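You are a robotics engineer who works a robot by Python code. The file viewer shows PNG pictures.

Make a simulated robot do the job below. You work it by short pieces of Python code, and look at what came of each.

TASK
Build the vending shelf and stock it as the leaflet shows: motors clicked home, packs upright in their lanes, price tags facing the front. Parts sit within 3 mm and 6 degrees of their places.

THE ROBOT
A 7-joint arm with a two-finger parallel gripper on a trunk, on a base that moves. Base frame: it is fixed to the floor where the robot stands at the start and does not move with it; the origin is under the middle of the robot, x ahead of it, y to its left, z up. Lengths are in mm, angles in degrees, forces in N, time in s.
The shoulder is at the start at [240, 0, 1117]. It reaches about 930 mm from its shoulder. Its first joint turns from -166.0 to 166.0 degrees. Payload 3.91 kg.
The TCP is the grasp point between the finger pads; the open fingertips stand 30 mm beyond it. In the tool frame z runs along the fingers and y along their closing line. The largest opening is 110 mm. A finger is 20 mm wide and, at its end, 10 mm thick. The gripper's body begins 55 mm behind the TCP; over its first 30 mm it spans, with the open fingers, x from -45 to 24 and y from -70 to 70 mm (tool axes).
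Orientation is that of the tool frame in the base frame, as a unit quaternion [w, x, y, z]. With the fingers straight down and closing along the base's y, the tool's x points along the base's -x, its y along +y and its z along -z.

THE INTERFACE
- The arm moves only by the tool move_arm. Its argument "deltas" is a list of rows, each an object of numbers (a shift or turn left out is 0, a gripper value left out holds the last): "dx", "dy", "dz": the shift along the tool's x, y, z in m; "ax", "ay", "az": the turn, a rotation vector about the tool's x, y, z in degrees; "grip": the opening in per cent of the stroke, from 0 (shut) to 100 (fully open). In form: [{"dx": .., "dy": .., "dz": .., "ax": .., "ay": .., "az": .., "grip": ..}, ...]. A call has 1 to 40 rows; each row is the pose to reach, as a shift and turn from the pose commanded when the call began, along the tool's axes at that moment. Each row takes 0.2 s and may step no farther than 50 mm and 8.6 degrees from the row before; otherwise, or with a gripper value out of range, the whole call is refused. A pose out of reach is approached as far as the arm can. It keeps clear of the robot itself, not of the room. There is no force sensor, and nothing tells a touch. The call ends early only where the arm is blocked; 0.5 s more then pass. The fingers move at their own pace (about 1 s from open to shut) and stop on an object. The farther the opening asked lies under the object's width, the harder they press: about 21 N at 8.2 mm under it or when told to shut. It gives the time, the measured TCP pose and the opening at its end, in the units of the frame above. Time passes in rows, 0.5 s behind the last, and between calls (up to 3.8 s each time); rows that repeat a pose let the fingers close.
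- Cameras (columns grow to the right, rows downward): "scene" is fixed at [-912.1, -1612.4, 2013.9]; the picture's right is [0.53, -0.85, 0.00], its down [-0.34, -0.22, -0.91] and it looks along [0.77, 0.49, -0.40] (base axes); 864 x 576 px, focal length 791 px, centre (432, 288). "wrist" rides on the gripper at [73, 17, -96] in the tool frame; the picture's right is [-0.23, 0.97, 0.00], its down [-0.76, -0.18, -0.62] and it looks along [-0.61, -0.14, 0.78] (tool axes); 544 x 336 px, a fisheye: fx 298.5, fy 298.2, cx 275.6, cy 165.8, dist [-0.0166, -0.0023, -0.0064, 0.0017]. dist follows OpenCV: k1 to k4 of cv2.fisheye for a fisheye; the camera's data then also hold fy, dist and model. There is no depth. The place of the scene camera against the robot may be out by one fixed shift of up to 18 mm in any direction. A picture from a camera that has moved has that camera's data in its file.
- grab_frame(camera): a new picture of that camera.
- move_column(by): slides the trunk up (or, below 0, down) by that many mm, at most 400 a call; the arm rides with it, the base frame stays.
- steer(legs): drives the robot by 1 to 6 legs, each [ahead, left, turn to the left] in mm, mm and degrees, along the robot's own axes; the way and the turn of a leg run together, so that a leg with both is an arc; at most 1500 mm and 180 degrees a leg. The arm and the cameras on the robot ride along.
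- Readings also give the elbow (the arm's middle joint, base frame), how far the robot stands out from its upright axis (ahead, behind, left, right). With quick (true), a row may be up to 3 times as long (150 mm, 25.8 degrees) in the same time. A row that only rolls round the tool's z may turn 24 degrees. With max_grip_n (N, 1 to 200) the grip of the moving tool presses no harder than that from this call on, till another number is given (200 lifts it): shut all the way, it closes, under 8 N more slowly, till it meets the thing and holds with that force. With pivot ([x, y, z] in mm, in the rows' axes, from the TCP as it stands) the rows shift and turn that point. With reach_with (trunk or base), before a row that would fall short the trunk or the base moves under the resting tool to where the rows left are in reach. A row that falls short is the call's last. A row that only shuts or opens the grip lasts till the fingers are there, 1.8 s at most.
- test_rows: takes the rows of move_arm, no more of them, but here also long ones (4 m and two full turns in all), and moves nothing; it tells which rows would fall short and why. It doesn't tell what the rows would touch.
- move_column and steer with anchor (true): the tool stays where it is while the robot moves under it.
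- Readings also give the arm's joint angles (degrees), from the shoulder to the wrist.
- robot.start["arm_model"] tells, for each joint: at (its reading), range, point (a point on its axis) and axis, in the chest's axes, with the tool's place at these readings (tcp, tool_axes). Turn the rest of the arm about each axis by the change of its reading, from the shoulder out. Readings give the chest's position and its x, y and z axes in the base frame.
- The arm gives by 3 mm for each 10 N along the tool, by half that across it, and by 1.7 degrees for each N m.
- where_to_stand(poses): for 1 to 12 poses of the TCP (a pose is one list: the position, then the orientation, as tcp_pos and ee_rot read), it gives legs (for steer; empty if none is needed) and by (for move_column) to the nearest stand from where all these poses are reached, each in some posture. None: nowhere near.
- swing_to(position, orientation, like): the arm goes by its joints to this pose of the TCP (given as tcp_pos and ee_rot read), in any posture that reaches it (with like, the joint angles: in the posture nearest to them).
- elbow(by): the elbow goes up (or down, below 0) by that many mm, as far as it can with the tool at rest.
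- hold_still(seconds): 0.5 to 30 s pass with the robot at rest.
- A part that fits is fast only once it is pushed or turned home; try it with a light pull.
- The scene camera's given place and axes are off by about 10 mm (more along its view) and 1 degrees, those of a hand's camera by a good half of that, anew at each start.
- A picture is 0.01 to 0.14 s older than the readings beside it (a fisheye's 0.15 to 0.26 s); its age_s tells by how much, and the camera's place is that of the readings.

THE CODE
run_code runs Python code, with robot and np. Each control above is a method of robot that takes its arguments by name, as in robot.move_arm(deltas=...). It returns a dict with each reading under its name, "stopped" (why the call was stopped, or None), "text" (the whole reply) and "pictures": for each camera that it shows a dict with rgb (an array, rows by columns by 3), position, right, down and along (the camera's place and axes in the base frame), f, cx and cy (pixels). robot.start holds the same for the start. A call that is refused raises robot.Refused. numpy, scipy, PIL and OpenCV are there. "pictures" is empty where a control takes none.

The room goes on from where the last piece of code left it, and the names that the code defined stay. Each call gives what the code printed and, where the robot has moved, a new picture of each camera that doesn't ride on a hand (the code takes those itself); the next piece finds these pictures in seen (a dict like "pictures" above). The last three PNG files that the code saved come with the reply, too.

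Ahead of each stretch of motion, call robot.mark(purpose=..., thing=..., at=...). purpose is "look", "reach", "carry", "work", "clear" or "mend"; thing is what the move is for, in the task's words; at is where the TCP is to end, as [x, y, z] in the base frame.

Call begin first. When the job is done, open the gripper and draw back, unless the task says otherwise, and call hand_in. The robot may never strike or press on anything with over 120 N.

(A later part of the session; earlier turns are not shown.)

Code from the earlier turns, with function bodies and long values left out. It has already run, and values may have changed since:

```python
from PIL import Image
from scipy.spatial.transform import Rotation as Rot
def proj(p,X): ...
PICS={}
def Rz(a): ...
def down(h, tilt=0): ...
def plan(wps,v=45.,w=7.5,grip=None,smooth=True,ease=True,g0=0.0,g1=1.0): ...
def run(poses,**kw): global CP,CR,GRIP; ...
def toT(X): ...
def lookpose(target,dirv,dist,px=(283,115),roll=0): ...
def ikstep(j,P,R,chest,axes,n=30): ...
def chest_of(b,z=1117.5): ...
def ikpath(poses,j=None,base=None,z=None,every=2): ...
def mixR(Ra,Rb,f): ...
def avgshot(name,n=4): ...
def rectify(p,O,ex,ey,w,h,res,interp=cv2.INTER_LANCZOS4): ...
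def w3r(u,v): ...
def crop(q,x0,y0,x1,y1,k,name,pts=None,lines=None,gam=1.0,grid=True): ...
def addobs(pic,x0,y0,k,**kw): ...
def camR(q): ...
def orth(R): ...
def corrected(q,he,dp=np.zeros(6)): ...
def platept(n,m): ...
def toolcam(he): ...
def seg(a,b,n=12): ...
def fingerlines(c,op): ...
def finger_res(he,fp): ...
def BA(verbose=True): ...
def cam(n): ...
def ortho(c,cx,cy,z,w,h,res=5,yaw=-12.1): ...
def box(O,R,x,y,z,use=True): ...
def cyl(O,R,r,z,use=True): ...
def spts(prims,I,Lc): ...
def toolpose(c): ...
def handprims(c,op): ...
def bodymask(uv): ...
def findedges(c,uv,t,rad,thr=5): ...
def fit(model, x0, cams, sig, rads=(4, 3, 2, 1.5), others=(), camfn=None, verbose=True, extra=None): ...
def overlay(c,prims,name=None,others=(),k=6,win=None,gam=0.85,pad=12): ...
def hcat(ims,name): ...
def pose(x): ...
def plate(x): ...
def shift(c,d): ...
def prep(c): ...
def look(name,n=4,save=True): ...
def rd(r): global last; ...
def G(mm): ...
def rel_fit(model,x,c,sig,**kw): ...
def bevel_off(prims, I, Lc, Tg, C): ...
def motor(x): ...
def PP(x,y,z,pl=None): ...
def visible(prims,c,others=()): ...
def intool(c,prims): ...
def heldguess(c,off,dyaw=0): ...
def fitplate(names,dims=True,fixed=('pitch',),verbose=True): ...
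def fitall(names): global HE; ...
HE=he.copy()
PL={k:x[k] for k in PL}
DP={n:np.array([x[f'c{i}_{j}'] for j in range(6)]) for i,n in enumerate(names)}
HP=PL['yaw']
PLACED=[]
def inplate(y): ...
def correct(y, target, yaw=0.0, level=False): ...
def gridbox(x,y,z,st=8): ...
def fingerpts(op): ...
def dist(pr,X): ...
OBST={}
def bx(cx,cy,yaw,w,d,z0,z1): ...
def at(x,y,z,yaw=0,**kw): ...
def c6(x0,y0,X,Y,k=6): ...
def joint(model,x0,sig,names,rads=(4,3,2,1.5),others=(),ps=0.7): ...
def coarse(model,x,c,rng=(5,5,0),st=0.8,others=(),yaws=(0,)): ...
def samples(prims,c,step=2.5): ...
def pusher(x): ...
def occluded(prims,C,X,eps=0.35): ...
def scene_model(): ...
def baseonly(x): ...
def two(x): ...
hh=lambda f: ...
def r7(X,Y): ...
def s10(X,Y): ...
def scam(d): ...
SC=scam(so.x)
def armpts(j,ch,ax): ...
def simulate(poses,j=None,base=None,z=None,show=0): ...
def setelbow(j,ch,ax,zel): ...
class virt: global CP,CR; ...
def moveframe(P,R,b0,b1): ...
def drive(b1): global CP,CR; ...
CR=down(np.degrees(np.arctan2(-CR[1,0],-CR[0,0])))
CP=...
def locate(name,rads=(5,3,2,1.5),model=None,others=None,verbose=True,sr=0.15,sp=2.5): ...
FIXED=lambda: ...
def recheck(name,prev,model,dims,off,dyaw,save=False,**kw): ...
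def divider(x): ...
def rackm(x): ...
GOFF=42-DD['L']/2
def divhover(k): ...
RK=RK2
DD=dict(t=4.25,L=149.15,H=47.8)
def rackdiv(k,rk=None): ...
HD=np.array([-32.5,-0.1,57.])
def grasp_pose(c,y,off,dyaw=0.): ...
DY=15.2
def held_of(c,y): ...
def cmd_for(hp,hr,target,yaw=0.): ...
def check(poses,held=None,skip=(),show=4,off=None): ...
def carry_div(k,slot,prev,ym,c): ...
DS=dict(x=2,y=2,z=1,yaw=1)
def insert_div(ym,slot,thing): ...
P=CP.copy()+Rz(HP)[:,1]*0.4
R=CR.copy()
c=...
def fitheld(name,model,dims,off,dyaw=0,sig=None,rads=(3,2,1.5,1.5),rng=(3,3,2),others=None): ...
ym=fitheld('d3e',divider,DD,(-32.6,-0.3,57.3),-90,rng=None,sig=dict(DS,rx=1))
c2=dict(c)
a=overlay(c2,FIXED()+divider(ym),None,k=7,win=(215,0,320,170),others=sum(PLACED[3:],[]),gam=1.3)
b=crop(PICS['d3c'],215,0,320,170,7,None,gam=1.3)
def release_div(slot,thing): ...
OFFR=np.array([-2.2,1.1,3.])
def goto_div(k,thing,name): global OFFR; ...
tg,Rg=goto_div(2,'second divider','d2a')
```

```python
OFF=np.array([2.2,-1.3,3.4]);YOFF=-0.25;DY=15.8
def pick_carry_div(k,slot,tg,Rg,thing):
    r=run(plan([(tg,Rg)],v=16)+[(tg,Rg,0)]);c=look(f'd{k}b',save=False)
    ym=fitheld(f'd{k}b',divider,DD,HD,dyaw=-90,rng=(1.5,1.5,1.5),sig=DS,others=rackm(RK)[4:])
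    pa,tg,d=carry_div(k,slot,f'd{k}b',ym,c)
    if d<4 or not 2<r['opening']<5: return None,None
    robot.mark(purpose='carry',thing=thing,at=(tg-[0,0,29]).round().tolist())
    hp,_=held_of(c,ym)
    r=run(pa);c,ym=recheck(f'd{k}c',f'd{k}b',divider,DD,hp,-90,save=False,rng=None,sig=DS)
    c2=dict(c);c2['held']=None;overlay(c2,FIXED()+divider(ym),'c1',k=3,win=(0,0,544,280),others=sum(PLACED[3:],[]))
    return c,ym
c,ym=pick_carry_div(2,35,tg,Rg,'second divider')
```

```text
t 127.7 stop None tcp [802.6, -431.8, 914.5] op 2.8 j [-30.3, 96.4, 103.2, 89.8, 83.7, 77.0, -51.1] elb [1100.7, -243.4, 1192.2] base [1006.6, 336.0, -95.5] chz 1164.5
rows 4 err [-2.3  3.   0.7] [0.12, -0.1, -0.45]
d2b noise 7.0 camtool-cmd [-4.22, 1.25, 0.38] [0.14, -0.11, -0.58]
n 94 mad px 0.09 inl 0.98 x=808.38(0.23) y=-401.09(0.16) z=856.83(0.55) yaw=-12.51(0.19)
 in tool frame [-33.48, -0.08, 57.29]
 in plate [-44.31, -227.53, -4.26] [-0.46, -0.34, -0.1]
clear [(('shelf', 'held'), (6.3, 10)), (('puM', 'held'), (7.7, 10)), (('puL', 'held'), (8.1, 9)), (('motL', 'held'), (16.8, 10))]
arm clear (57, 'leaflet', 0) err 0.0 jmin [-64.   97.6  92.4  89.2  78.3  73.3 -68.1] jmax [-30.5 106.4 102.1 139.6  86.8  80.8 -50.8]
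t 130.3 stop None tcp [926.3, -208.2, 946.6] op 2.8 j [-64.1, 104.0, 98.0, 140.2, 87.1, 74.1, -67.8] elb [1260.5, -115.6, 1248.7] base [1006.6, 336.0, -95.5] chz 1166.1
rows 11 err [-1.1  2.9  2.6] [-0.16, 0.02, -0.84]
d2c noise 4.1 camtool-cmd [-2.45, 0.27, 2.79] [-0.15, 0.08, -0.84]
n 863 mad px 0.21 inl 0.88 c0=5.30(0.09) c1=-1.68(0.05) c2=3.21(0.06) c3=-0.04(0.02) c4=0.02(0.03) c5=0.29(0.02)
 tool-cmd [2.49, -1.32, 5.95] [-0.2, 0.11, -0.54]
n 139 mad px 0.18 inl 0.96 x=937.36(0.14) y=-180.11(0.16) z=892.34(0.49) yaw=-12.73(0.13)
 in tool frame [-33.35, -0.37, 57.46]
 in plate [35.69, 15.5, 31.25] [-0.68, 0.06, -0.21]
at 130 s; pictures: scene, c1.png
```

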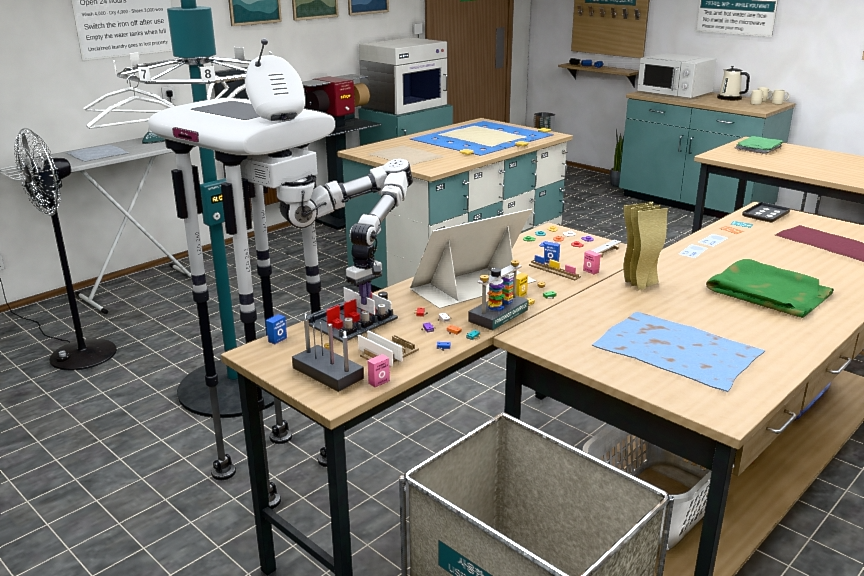

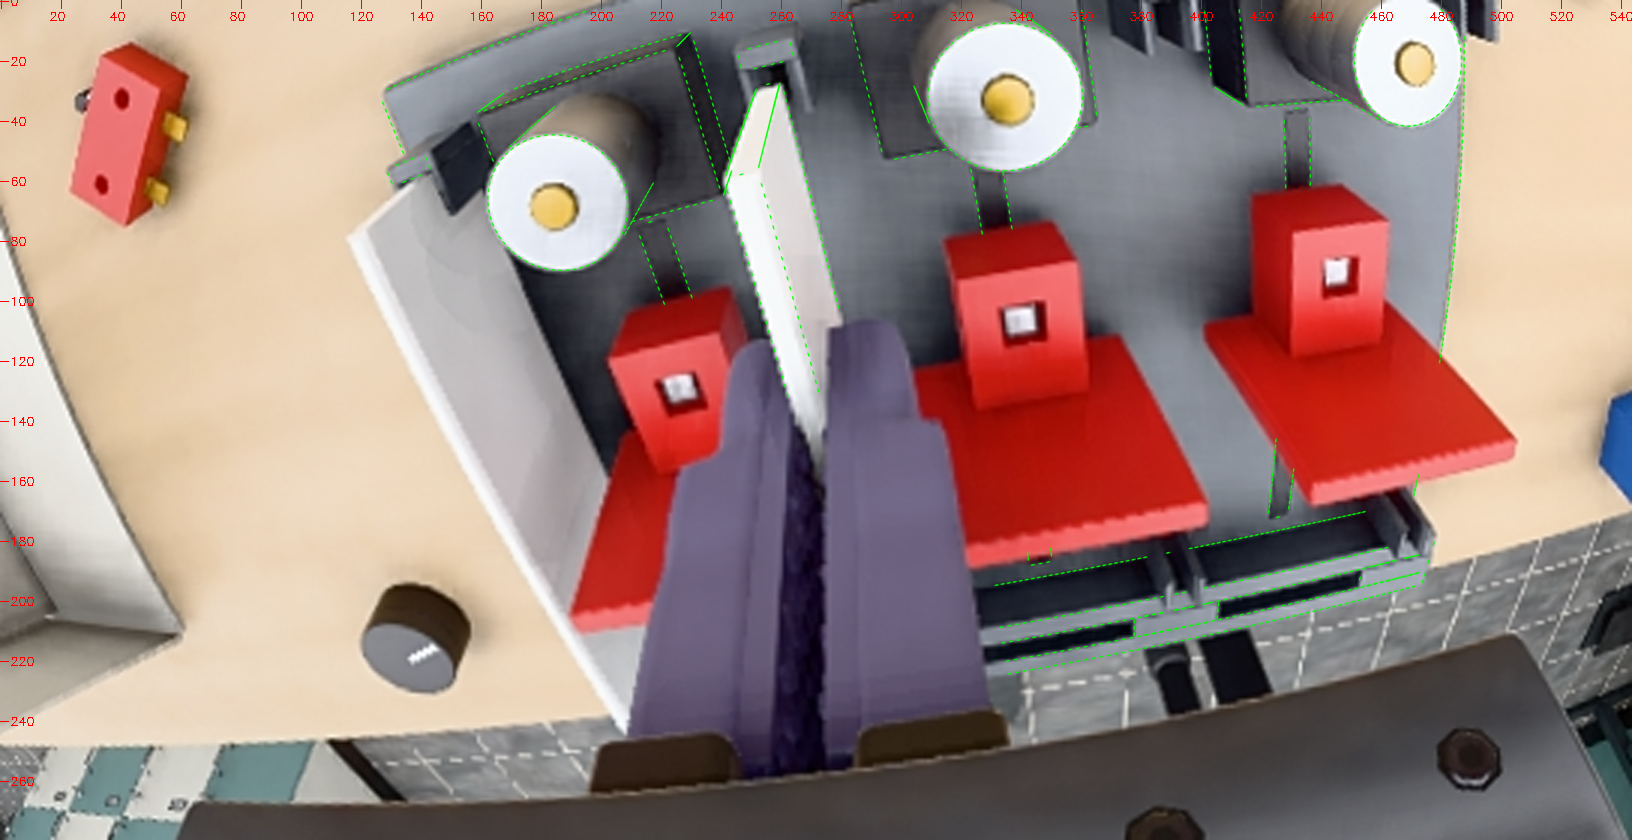

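```python
def measure_div(c,slot):
    oth=FIXED()[1:]+sum([p for p in PLACED[3:] if np.linalg.norm(p[0][1]-PP(slot,15,24))>5],[])
    yy=fit(divider,at(slot,15,0,**DD,rx=0,ry=0),[c],dict(x=1,y=1,z=1,yaw=.5,rx=1,ry=2),rads=(3,2,1.5),others=oth,verbose=False);p,e=inplate(yy);print('divider',slot,p.round(1).tolist(),e.round(1).tolist())
measure_div(c,105)
def insert_div(k,ym,c,slot,thing):
    ey=Rz(HP)[:,1];P,R=correct(ym,(slot,14.7,0),yaw=-0.2);z=np.array([0,0,1.]);hp,hr=held_of(c,ym)
    robot.mark(purpose='work',thing=thing,at=P.round().tolist())
    r=run([(P+ey*1.1+z*26,R,None),(P+ey*1.1+z*21.5,R,None),(P+ey*0.3+z*18.5,R,None),(P+z*16,R,None),(P+z*12.5,R,None),(P+z*9,R,None)])
    c,y2=recheck(f'd{k}d',f'd{k}c',divider,DD,hp,-90,rng=None,sig=dict(DS,rx=1));p,e=inplate(y2)
    Pt,Rt=toolpose(c);zt=inplate(dict(zip('xyz',Pt+Rt@hp),yaw=0))[0][2];print('z by tool',zt)
    if zt>11.5 or abs(e[2])>1.5: return False
    P=CP.copy()+ey*0.3
    r=run([(P-z*d,R,None) for d in(5,9,zt+2.5)])
    c,y2=recheck(f'd{k}e',f'd{k}c',divider,DD,hp,-90,rng=None,sig=dict(DS,rx=1))
    Pt,Rt=toolpose(c);zt=inplate(dict(zip('xyz',Pt+Rt@hp),yaw=0))[0][2];print('z by tool',zt)
    return zt<1.3
ok=insert_div(2,ym,c,35,'second divider')
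if ok:
    release_div(35,'second divider');tg,Rg=goto_div(1,'third divider','d1a')
```

```text
divider 105 [104.2, 14.6, 2.0] [-0.2, -0.2, 0.2]
t 131.9 stop None tcp [927.1, -210.3, 924.4] op 3.5 j [-62.8, 102.4, 102.0, 139.4, 90.6, 72.9, -68.9] elb [1263.4, -125.7, 1231.4] base [1006.6, 336.0, -95.5] chz 1166.1
rows 6 err [0.3 1.5 2.7] [0.31, -0.19, -0.66]
d2d noise 5.8 camtool-cmd [-0.78, -0.61, 1.14] [0.34, -0.15, -0.79]
n 810 mad px 0.24 inl 0.87 c0=3.59(0.07) c1=0.11(0.04) c2=1.88(0.04) c3=-0.06(0.02) c4=0.11(0.03) c5=0.22(0.01)
 tool-cmd [2.38, -0.46, 2.89] [0.28, -0.03, -0.57]
n 111 mad px 0.2 inl 0.86 x=937.16(0.14) y=-178.51(0.32) z=867.87(0.65) yaw=-12.77(0.15) rx=2.14(0.38)
 in tool frame [-34.39, -0.77, 56.92]
 in plate [35.16, 17.03, 6.78] [-0.72, 0.02, 2.14]
z by tool 6.233438023062035
at 132 s; pictures: scene
```

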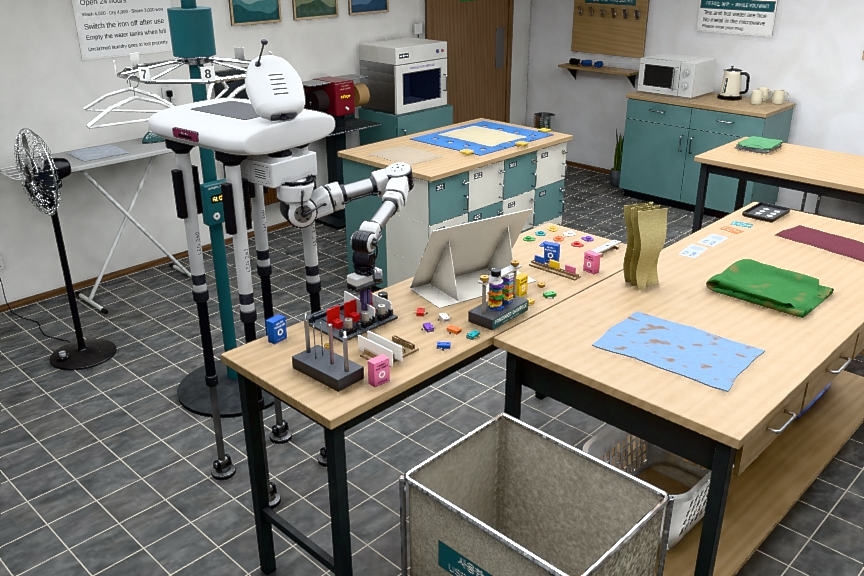

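```python
import inspect
c,y2=recheck('d2e','d2d',divider,DD,np.array([-34.4,-0.77,56.9]),-90,save=True,rng=None,sig=dict(DS,rx=2,ry=1))
c2=dict(c);c2['held']=None
overlay(c2,FIXED()+divider(y2),'c1',k=3,win=(0,0,544,336),others=sum(PLACED[3:],[]))
X=[PP(35,-60,0),PP(35,-60,48),PP(35,90,0),PP(35,90,48),PP(35,85,22)];print(proj(c,np.array(X)).round())
```

```text
d2e noise 3.7 camtool-cmd [-0.78, -0.61, 1.14] [0.34, -0.15, -0.79]
n 811 mad px 0.24 inl 0.88 c0=3.57(0.07) c1=0.11(0.04) c2=1.89(0.04) c3=-0.06(0.02) c4=0.11(0.03) c5=0.22(0.01)
 tool-cmd [2.38, -0.46, 2.9] [0.28, -0.04, -0.57]
n 82 mad px 0.15 inl 0.83 x=936.94(0.22) y=-178.62(0.36) z=867.97(0.96) yaw=-12.67(0.24) rx=0.50(0.40) ry=0.88(0.12)
 in tool frame [-34.24, -0.58, 56.83]
 in plate [34.97, 16.87, 6.88] [-0.62, 0.88, 0.5]
[[255.  22.]
 [246.  50.]
 [305. 221.]
 [310. 274.]
 [306. 240.]]
at 132 s; pictures: w.png, c1.png
```

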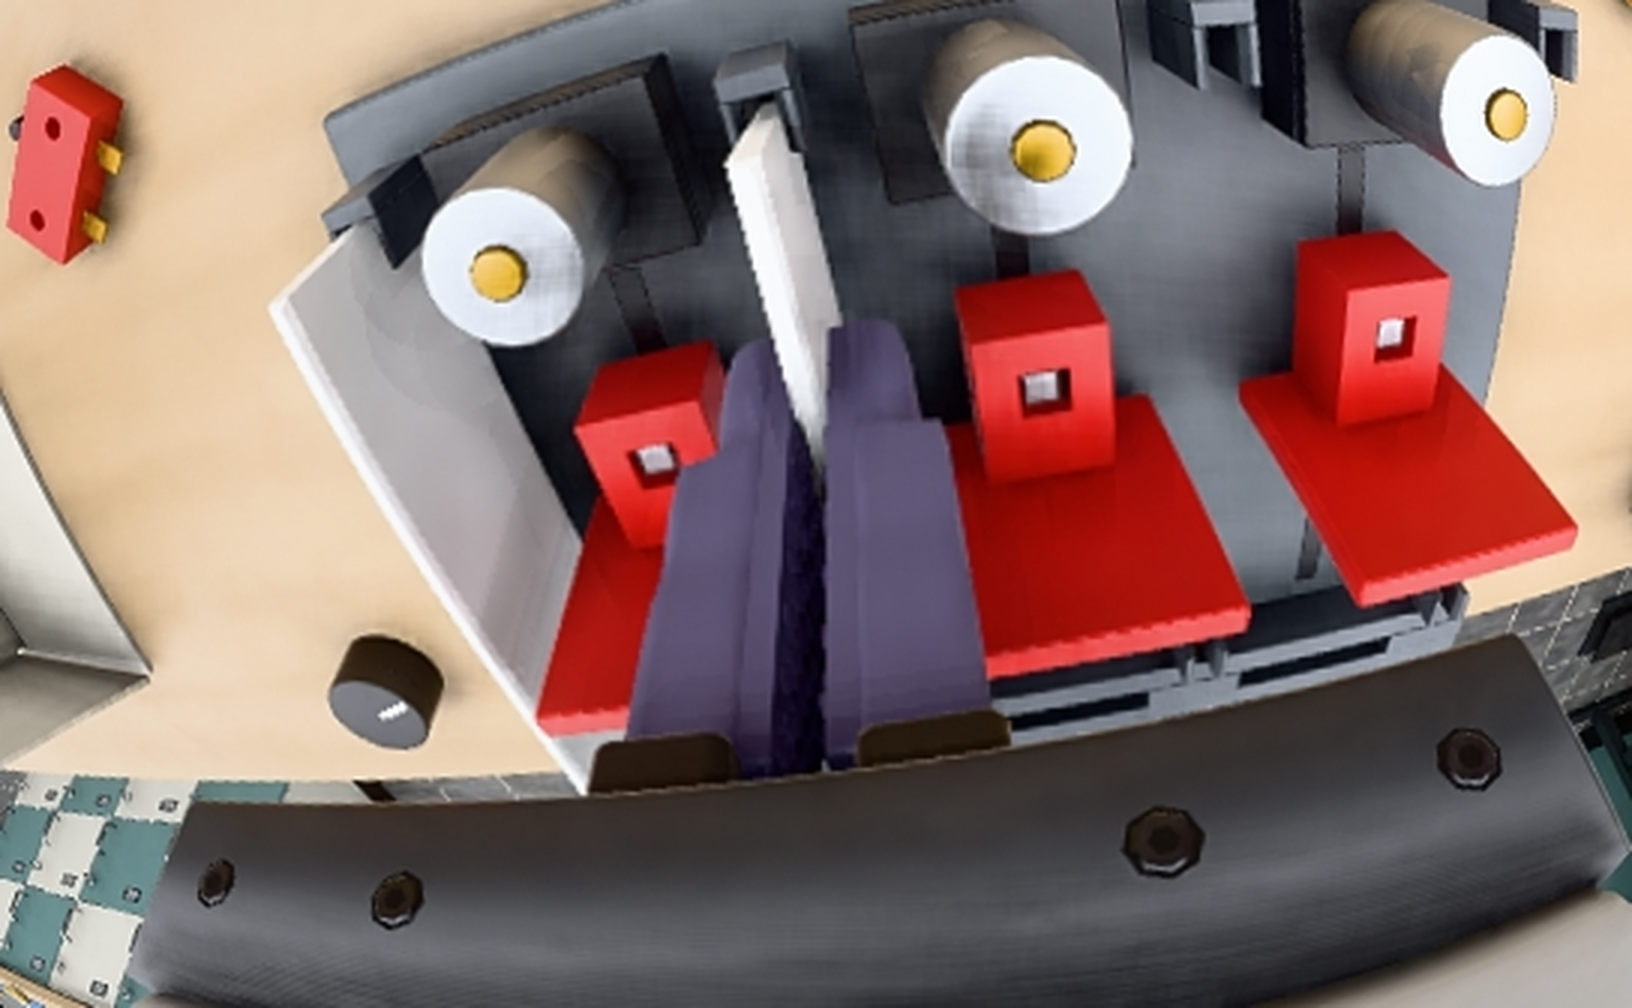

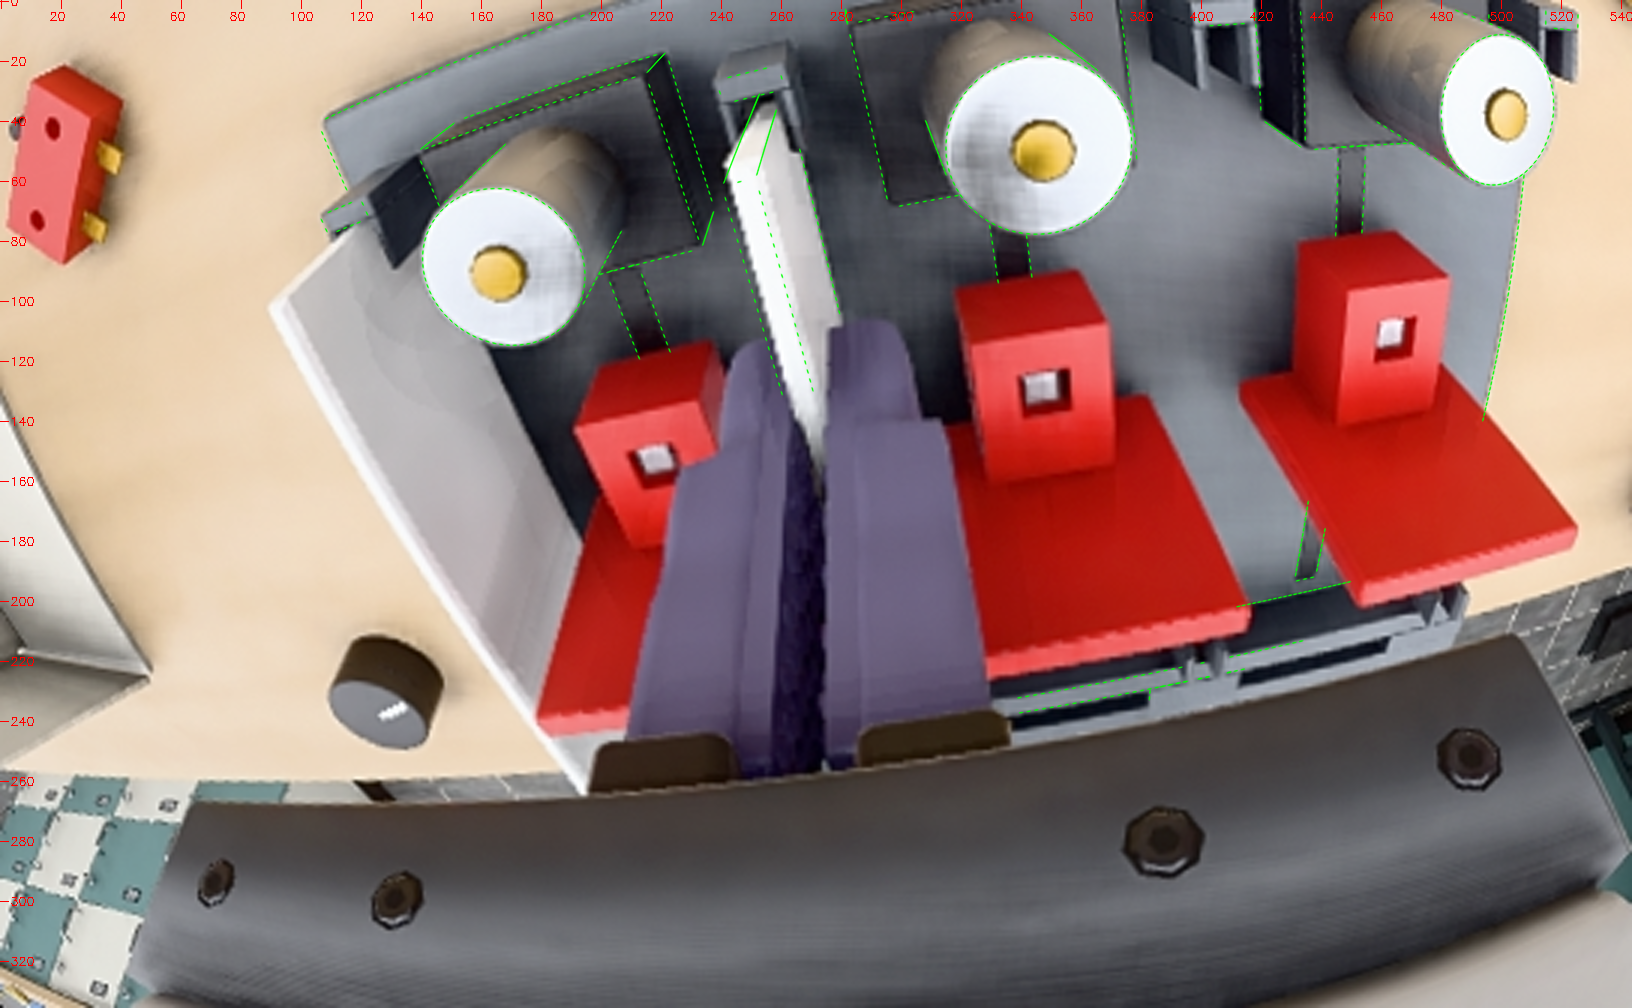

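```python
ims=[crop(PICS[n],220,0,310,180,5,None,gam=1.6) for n in['d2b','d2c','d2e','d3c','d3d','d3e']]
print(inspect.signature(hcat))
Image.fromarray(np.hstack(ims[:3])).save('c1.png');Image.fromarray(np.hstack(ims[3:])).save('c2.png')
```

```text
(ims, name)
at 132 s; pictures: c1.png, c2.png
```

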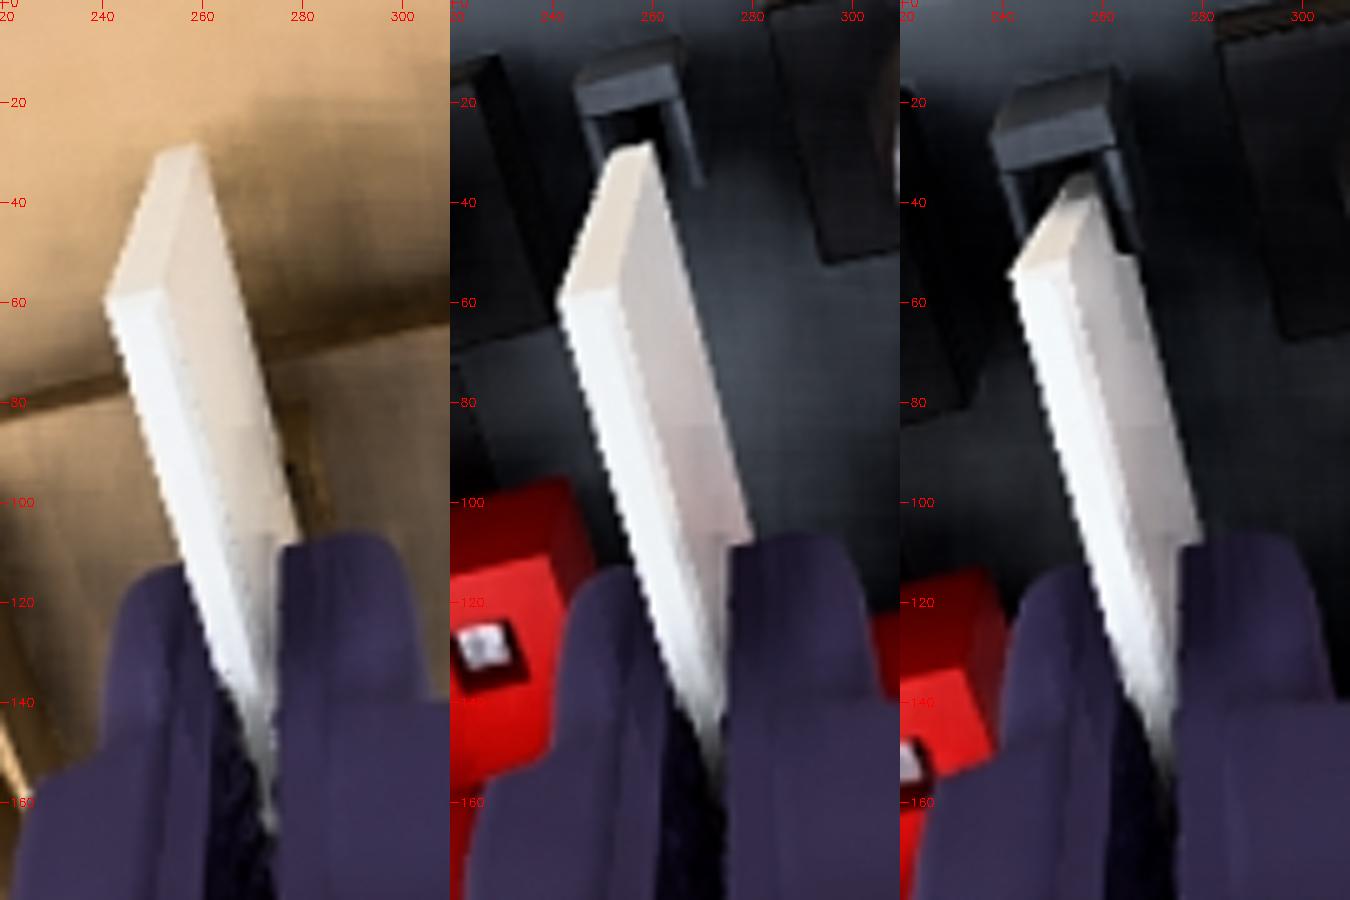

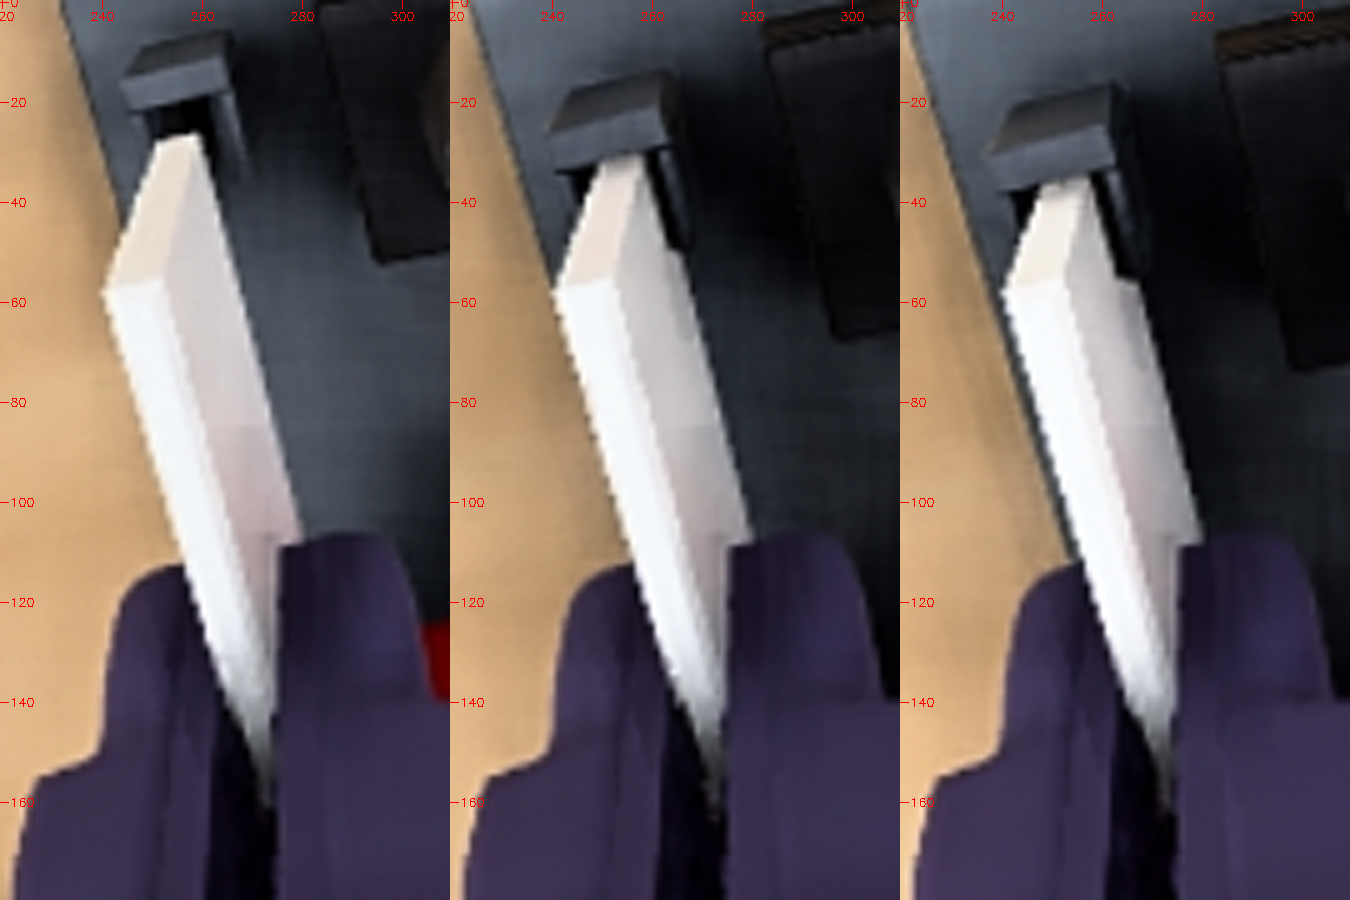

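```python
q=dict(PICS['d2e']);q['held']=None;c=prep(corrected(q,HE,DP['d2e']))
oth=plate(PL)[1:]+sum(PLACED,[])
for rx in(4,5.5,7):
    x=at(35,16.5,8,-0.6,**DD,rx=rx,ry=0)
    x=coarse(divider,x,c,(2,3,2),0.4,others=oth)
    y=rel_fit(divider,x,c,dict(x=2,y=2,z=2,yaw=1,rx=2,ry=1),rads=(2,1.5,1.5),others=oth);p,e=inplate(y);print(p.round(2),e.round(2))
    o,r=pose(y);O,R=pose(PL)
    print('rear bot',(R.T@(o+r@[0,-74.6,0]-O)).round(1),'front bot',(R.T@(o+r@[0,74.6,0]-O)).round(1))
    if rx==5.5: y5=y
overlay(c,divider(y5),'c1',k=7,win=(215,0,315,150),others=oth,gam=1.4)
print(proj(SC,PP(35,90,48)[None]))
u,v=proj(SC,PP(35,15,30)[None])[0].astype(int)
crop(seen['scene'],u-35,v-30,u+35,v+25,14,'c2')
```

```text
n 123 mad px 0.12 inl 0.98 x=936.81(0.19) y=-176.87(0.20) z=873.91(1.04) yaw=-12.26(0.14) rx=5.81(0.21) ry=-0.31(0.11)
 in tool frame [-35.95, -0.09, 50.9]
[34.5 18.6 12.8] [-0.2 -0.3  5.8]
rear bot [ 34.2 -55.7   5.3] front bot [34.7 92.8 20.4]
n 123 mad px 0.11 inl 0.98 x=936.75(0.19) y=-176.92(0.20) z=874.33(1.03) yaw=-12.25(0.14) rx=5.88(0.20) ry=-0.35(0.11)
 in tool frame [-35.9, -0.04, 50.48]
[34.4 18.5 13.2] [-0.2 -0.3  5.9]
rear bot [ 34.2 -55.7   5.6] front bot [34.6 92.7 20.9]
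n 111 mad px 0.16 inl 0.87 x=936.13(0.18) y=-179.44(0.26) z=873.69(1.10) yaw=-12.01(0.14) rx=6.85(0.32) ry=-0.29(0.11)
 in tool frame [-33.3, 0.04, 51.11]
[34.4 15.9 12.6] [ 0.  -0.3  6.8]
rear bot [ 34.4 -58.2   3.7] front bot [34.3 90.  21.5]
[[344.7 294.9]]
at 132 s; pictures: c1.png, c2.png
```

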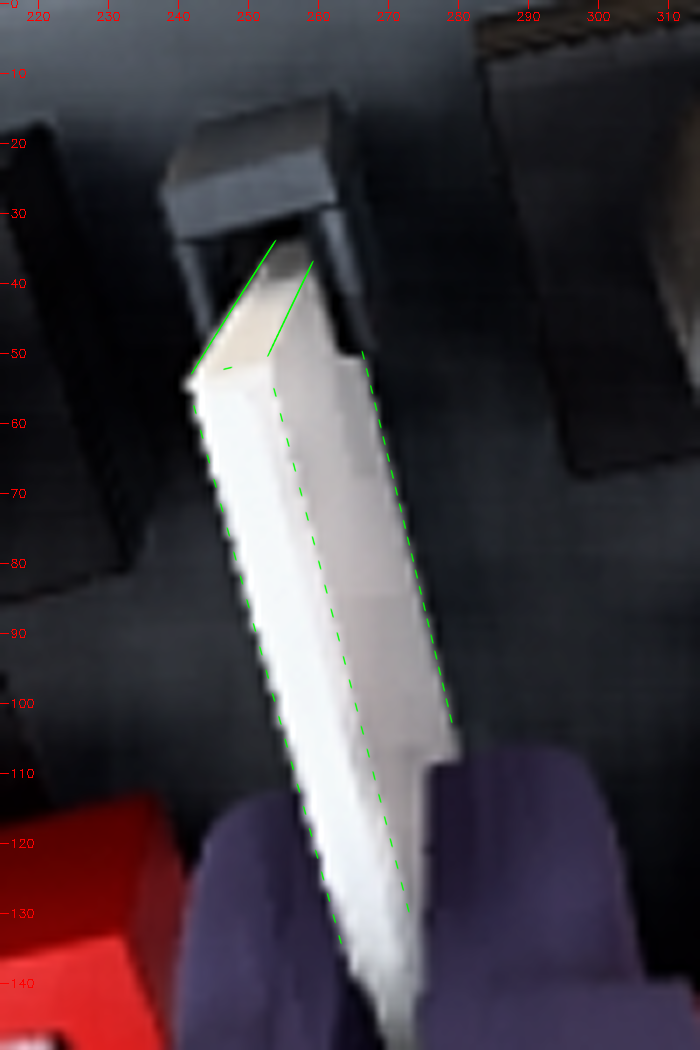

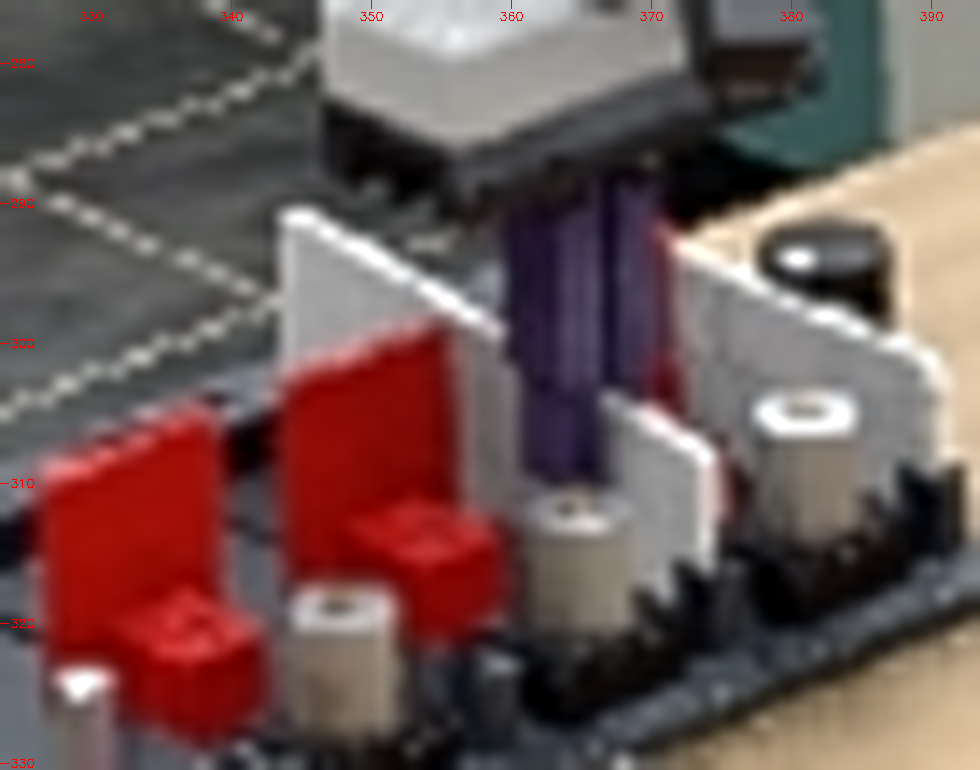

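```python
O,Rp=pose(PL)
def ends(y):
    o,r=pose(y);return [(Rp.T@(o+r@[0,s*74.575,0]-O)) for s in(-1,1)]
y=fit(divider,y5,[c],dict(x=2,y=2,z=4,yaw=1,rx=2,ry=1),rads=(2,1.5,1.5),others=oth,extra=lambda y:[(ends(y)[1][2]-15.7)/0.1])
p,e=inplate(y);print(p.round(2),e.round(2),[a.round(1) for a in ends(y)]);hp,hr=held_of(c,y);print(hp)
y['ry']=0.2
P,R=correct(y,(35,14.7,18.0),yaw=-0.3,level=True);print(P-CP,Rot.from_matrix(R@CR.T).as_rotvec(degrees=True))
P1,R1=correct(y,(35,p[1]-0.8,17.8),yaw=-0.3,level=True)
pa=[(CP+(P1-CP)*.5+[0,0,.5],mixR(CR,R1,.5),None),(P1,R1,None),(P,R,None)]
print(check(pa,skip=('fins',)));simulate(pa)
ymend=y
```

```text
n 119 mad px 0.18 inl 0.98 x=937.32(0.14) y=-176.49(0.19) z=870.09(0.24) yaw=-12.36(0.15) rx=5.17(0.17) ry=0.02(0.07)
[34.9 19.   9. ] [-0.3  0.   5.2] [array([ 34.5, -55.2,   2.3]), array([35.3, 93.3, 15.7])]
[-36.4  -0.5  54.7]
[ 0.1  0.5 12.1] [-5.1  0.9  0. ]
clear [(('puM', 'fing'), (18.7, 0)), (('puL', 'fing'), (20.1, 0)), (('motM', 'fing'), (20.8, 2)), (('motL', 'fing'), (21.2, 0))]
18.7
arm clear (129, 'leaflet', 0) err 0.0 jmin [-64.9 102.9 100.5 141.4  93.3  71.5 -73.2] jmax [-63.8 103.4 101.4 143.5  95.5  72.1 -71.5]
at 132 s; pictures: none, as the robot has not moved
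```

```python
robot.mark(purpose='mend',thing='second divider',at=P.round().tolist())
r=run(pa)
look('d2f');PICS['d2f']['held']=intool(c,divider(ymend));c=locate('d2f',model=FIXED(),others=sum(PLACED[3:],[]))
def fromheld(c,hp,hr,dims):
    Pt,Rt=toolpose(c);o=Pt+Rt@hp;e=Rot.from_matrix(Rt@hr).as_euler('ZYX',degrees=True);return dict(dims,x=o[0],y=o[1],z=o[2],yaw=e[0],ry=e[1],rx=e[2])
q=dict(PICS['d2f']);q['held']=None;c=prep(corrected(q,HE,DP['d2f']))
x=fromheld(c,hp,hr,DD);print(inplate(x))
y=rel_fit(divider,x,c,dict(x=1,y=1,z=.3,yaw=1,rx=1,ry=1),rads=(2,1.5,1.5),others=oth);print(inplate(y),[a.round(1) for a in ends(y)])
overlay(c,FIXED()+divider(y),'c1',k=7,win=(215,0,315,150),others=sum(PLACED[3:],[]),gam=1.2)
```

```text
t 132.9 stop None tcp [927.2, -209.2, 934.5] op 2.9 j [-64.7, 103.6, 100.3, 143.0, 95.0, 71.6, -72.2] elb [1264.1, -110.9, 1243.6] base [1006.6, 336.0, -95.5] chz 1166.1
rows 3 err [0.3 2.1 0.7] [0.03, -0.19, -0.69]
d2f noise 5.7 camtool-cmd [-1.65, -0.75, 0.97] [0.13, -0.13, -0.81]
n 802 mad px 0.23 inl 0.9 c0=5.27(0.08) c1=1.73(0.05) c2=-0.48(0.05) c3=-0.06(0.02) c4=0.37(0.03) c5=0.37(0.01)
 tool-cmd [2.67, 1.07, 0.25] [0.07, 0.24, -0.44]
(array([34.6, 15.7, 15.2]), array([-0.2,  0.1, -0.3]))
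n 131 mad px 0.21 inl 0.98 x=936.58(0.14) y=-179.04(0.15) z=876.55(0.29) yaw=-12.17(0.16) rx=0.68(0.19) ry=-0.02(0.07)
 in tool frame [-37.05, -0.59, 54.4]
(array([34.7, 16.4, 15.5]), array([-0.1, -0. ,  0.7])) [array([ 34.6, -58.2,  14.6]), array([34.9, 91. , 16.3])]
at 133 s; pictures: scene, w.png, c1.png
```

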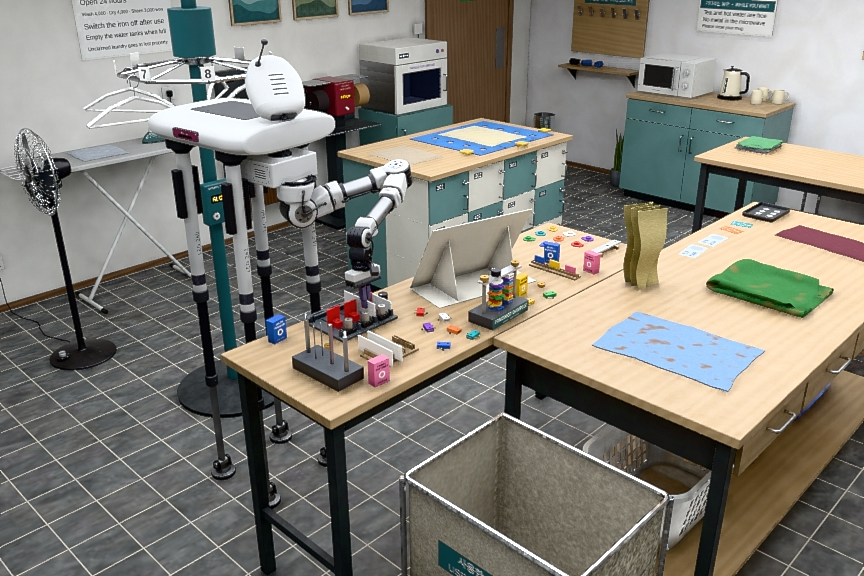

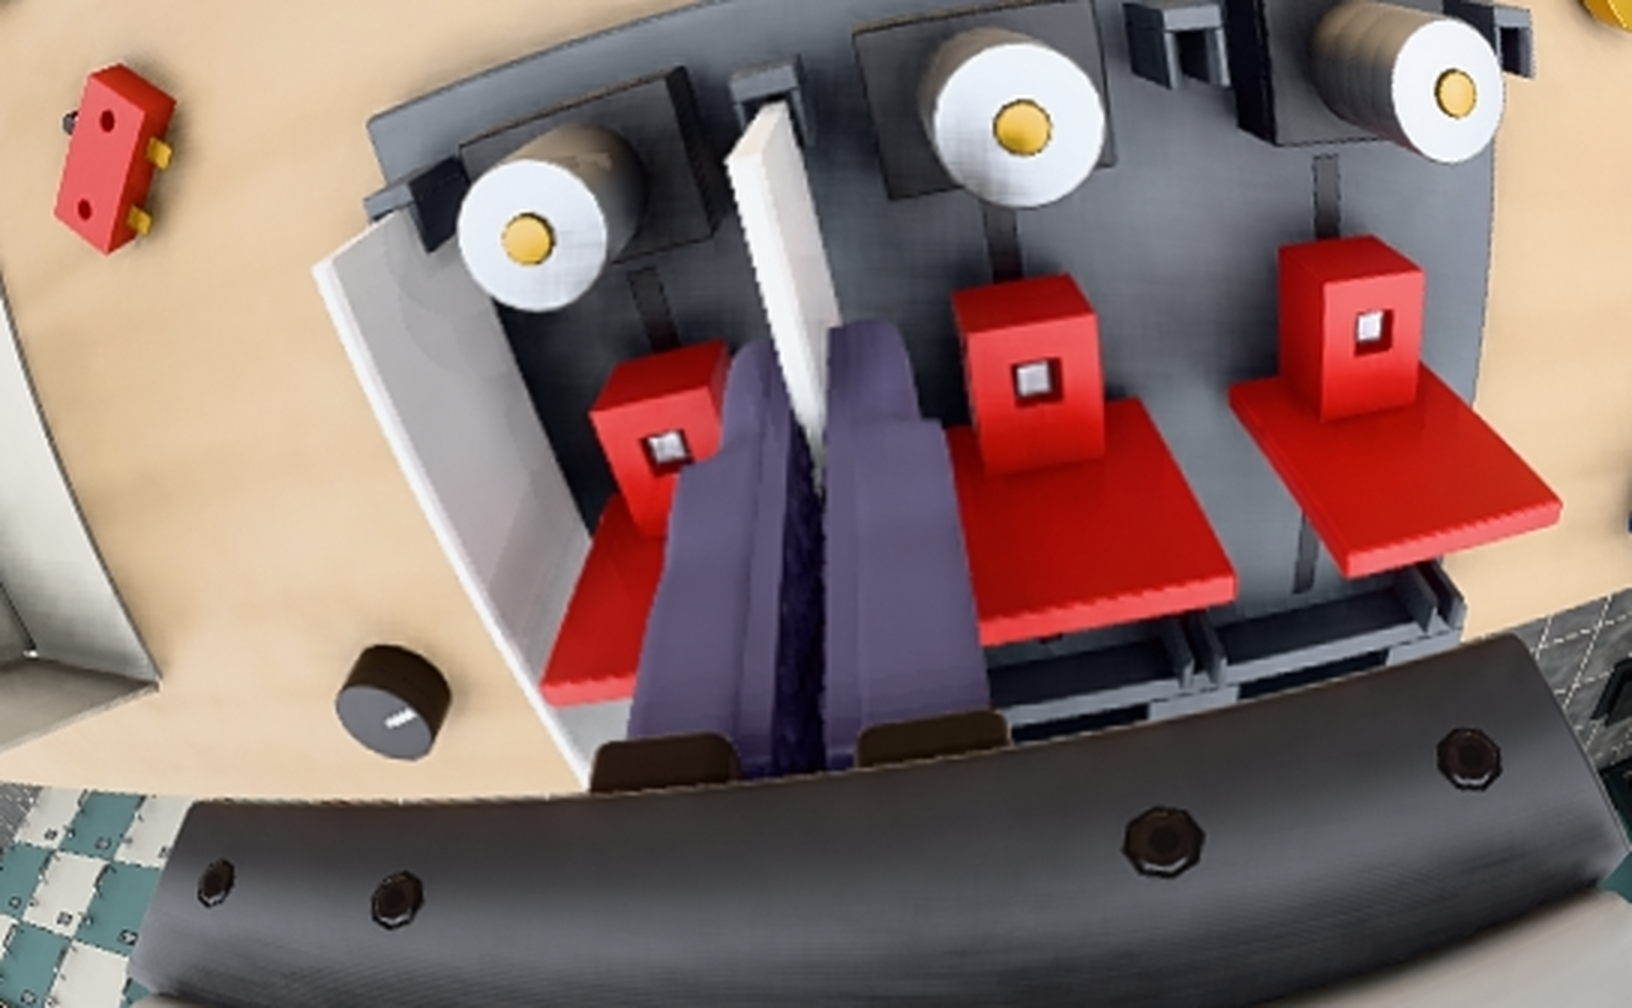

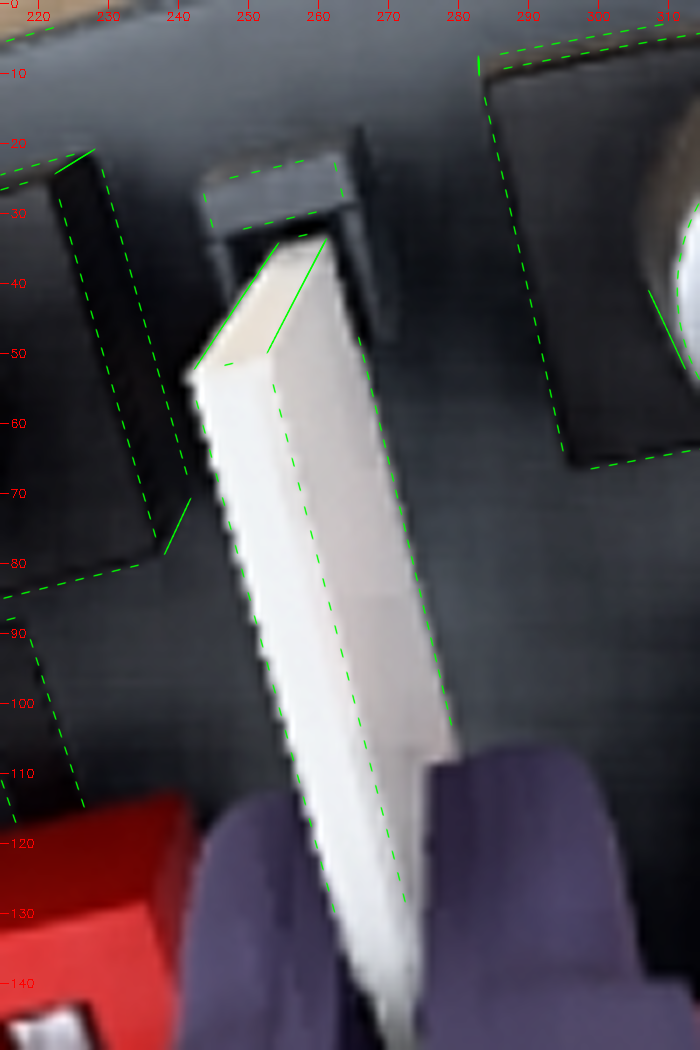

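```python
ey=Rz(HP)[:,1];z=np.array([0,0,1.]);hp,hr=held_of(c,y);HELD=intool(c,divider(y))
def seediv(name,hp,hr):
    look(name,save=False);PICS[name]['held']=HELD;locate(name,model=FIXED(),others=sum(PLACED[3:],[]))
    q=dict(PICS[name]);q['held']=None;c=prep(corrected(q,HE,DP[name]))
    x=fromheld(c,hp,hr,DD);print('rigid',[a.round(1) for a in inplate(x)])
    y=rel_fit(divider,x,c,dict(x=1,y=1,z=.3,yaw=1,rx=1,ry=1),rads=(3,2,1.5,1.5),others=plate(PL)[1:]+sum(PLACED,[]));print([a.round(1) for a in inplate(y)],[a.round(1) for a in ends(y)])
    overlay(c,FIXED()+divider(y),'c1',k=7,win=(215,0,315,150),others=sum(PLACED[3:],[]),gam=1.2)
    return c,y
P=CP.copy()
r=run([(P+z*2-ey*1.2,CR.copy(),None),(P+z*2-ey*2.5,CR.copy(),None)])
c,y=seediv('d2g',hp,hr)
```

```text
t 133.5 stop None tcp [926.5, -210.6, 936.6] op 2.9 j [-64.8, 103.7, 99.9, 142.7, 94.2, 71.7, -71.7] elb [1267.2, -112.8, 1243.1] base [1006.6, 336.0, -95.5] chz 1166.1
rows 2 err [0.1 3.2 0.8] [0.37, -0.06, -0.61]
d2g noise 2.1 camtool-cmd [-1.03, 1.26, 0.02] [0.31, -0.06, -0.73]
n 827 mad px 0.22 inl 0.91 c0=4.11(0.08) c1=0.66(0.05) c2=0.31(0.05) c3=-0.36(0.02) c4=0.15(0.03) c5=0.29(0.01)
 tool-cmd [2.55, 1.5, -0.1] [-0.05, 0.09, -0.44]
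rigid [array([34.7, 14.2, 17.1]), array([-0.1, -0.2,  0.6])]
n 131 mad px 0.22 inl 0.98 x=936.13(0.14) y=-181.24(0.17) z=878.40(0.29) yaw=-12.20(0.16) rx=0.58(0.21) ry=-0.28(0.07)
 in tool frame [-36.97, -0.65, 54.16]
[array([34.7, 14.1, 17.3]), array([-0.1, -0.3,  0.6])] [array([ 34.5, -60.4,  16.6]), array([34.9, 88.7, 18.1])]
at 134 s; pictures: scene, c1.png
```

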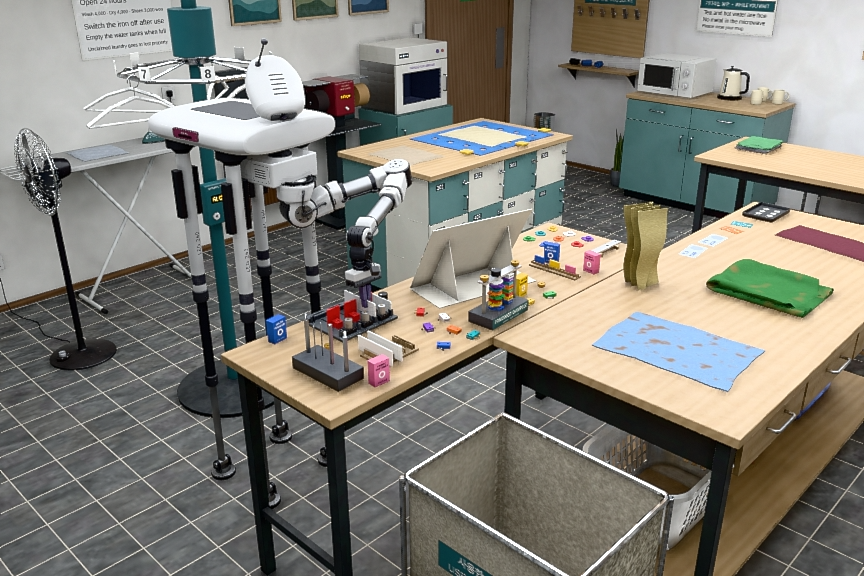

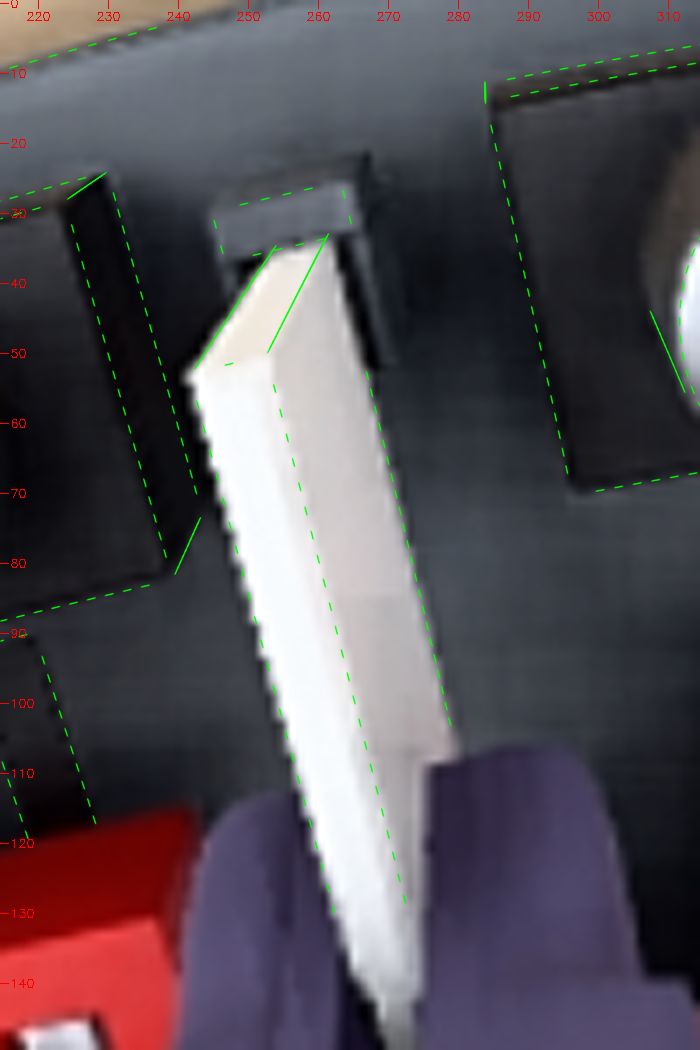

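```python
robot.mark(purpose='work',thing='second divider',at=(CP-z*21).round().tolist())
hp,hr=held_of(c,y);P=CP.copy();R=CR.copy()
r=run([(P-z*d,R,None) for d in(3,7,11)])
c,y=seediv('d2h',hp,hr);p,e=inplate(y)
if abs(e[2])<1.6 and p[2]<13:
    P=CP.copy()+ey*0.4;r=run([(P-z*d,R,None) for d in(4,8,p[2]+2.5)])
    c,y=seediv('d2i',hp,hr)
```

```text
t 134.4 stop None tcp [925.6, -210.3, 927.3] op 2.9 j [-64.3, 102.9, 101.8, 142.6, 96.3, 71.1, -72.2] elb [1266.2, -115.6, 1238.3] base [1006.6, 336.0, -95.5] chz 1166.2
rows 3 err [-0.8  3.5  2.5] [0.28, -0.13, -0.53]
d2h noise 6.6 camtool-cmd [-1.2, 1.5, 1.16] [0.34, -0.08, -0.73]
n 815 mad px 0.21 inl 0.89 c0=4.43(0.08) c1=-0.34(0.06) c2=2.90(0.05) c3=-0.06(0.03) c4=0.20(0.03) c5=0.28(0.01)
 tool-cmd [2.64, 1.2, 3.89] [0.27, 0.12, -0.45]
rigid [array([34.8, 14.2, 10.5]), array([-0.2, -0.2,  0.9])]
n 115 mad px 0.21 inl 0.95 x=936.06(0.14) y=-181.37(0.21) z=871.80(0.29) yaw=-12.23(0.17) rx=0.65(0.27) ry=-0.12(0.08)
 in tool frame [-36.76, -0.55, 53.94]
[array([34.7, 14. , 10.7]), array([-0.2, -0.1,  0.6])] [array([ 34.5, -60.6,   9.9]), array([34.9, 88.6, 11.6])]
t 135.4 stop None tcp [927.0, -210.0, 918.1] op 2.9 j [-64.0, 102.3, 103.5, 142.6, 98.5, 70.6, -72.9] elb [1265.1, -118.9, 1233.5] base [1006.6, 336.0, -95.5] chz 1165.8
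rows 3 err [0.5 3.4 6.5] [-0.19, 0.07, -0.79]
d2i noise 2.8 camtool-cmd [-1.34, 1.5, 7.66] [-0.16, -0.08, -0.78]
n 841 mad px 0.2 inl 0.91 c0=4.64(0.07) c1=-0.30(0.08) c2=-0.56(0.04) c3=-0.02(0.04) c4=0.22(0.03) c5=0.30(0.01)
 tool-cmd [2.66, 1.33, 6.98] [-0.18, 0.14, -0.48]
rigid [array([34.9, 14.3,  0.1]), array([-0.2, -0.3,  0.4])]
n 102 mad px 0.18 inl 0.98 x=936.06(0.14) y=-181.55(0.29) z=861.39(0.29) yaw=-12.25(0.16) rx=-0.25(0.36) ry=-0.17(0.08)
 in tool frame [-36.52, -0.5, 54.01]
[array([34.7, 13.8,  0.3]), array([-0.2, -0.2, -0.2])] [array([ 34.5, -60.7,   0.6]), array([35. , 88.4, -0. ])]
at 135 s; pictures: scene, c1.png
```

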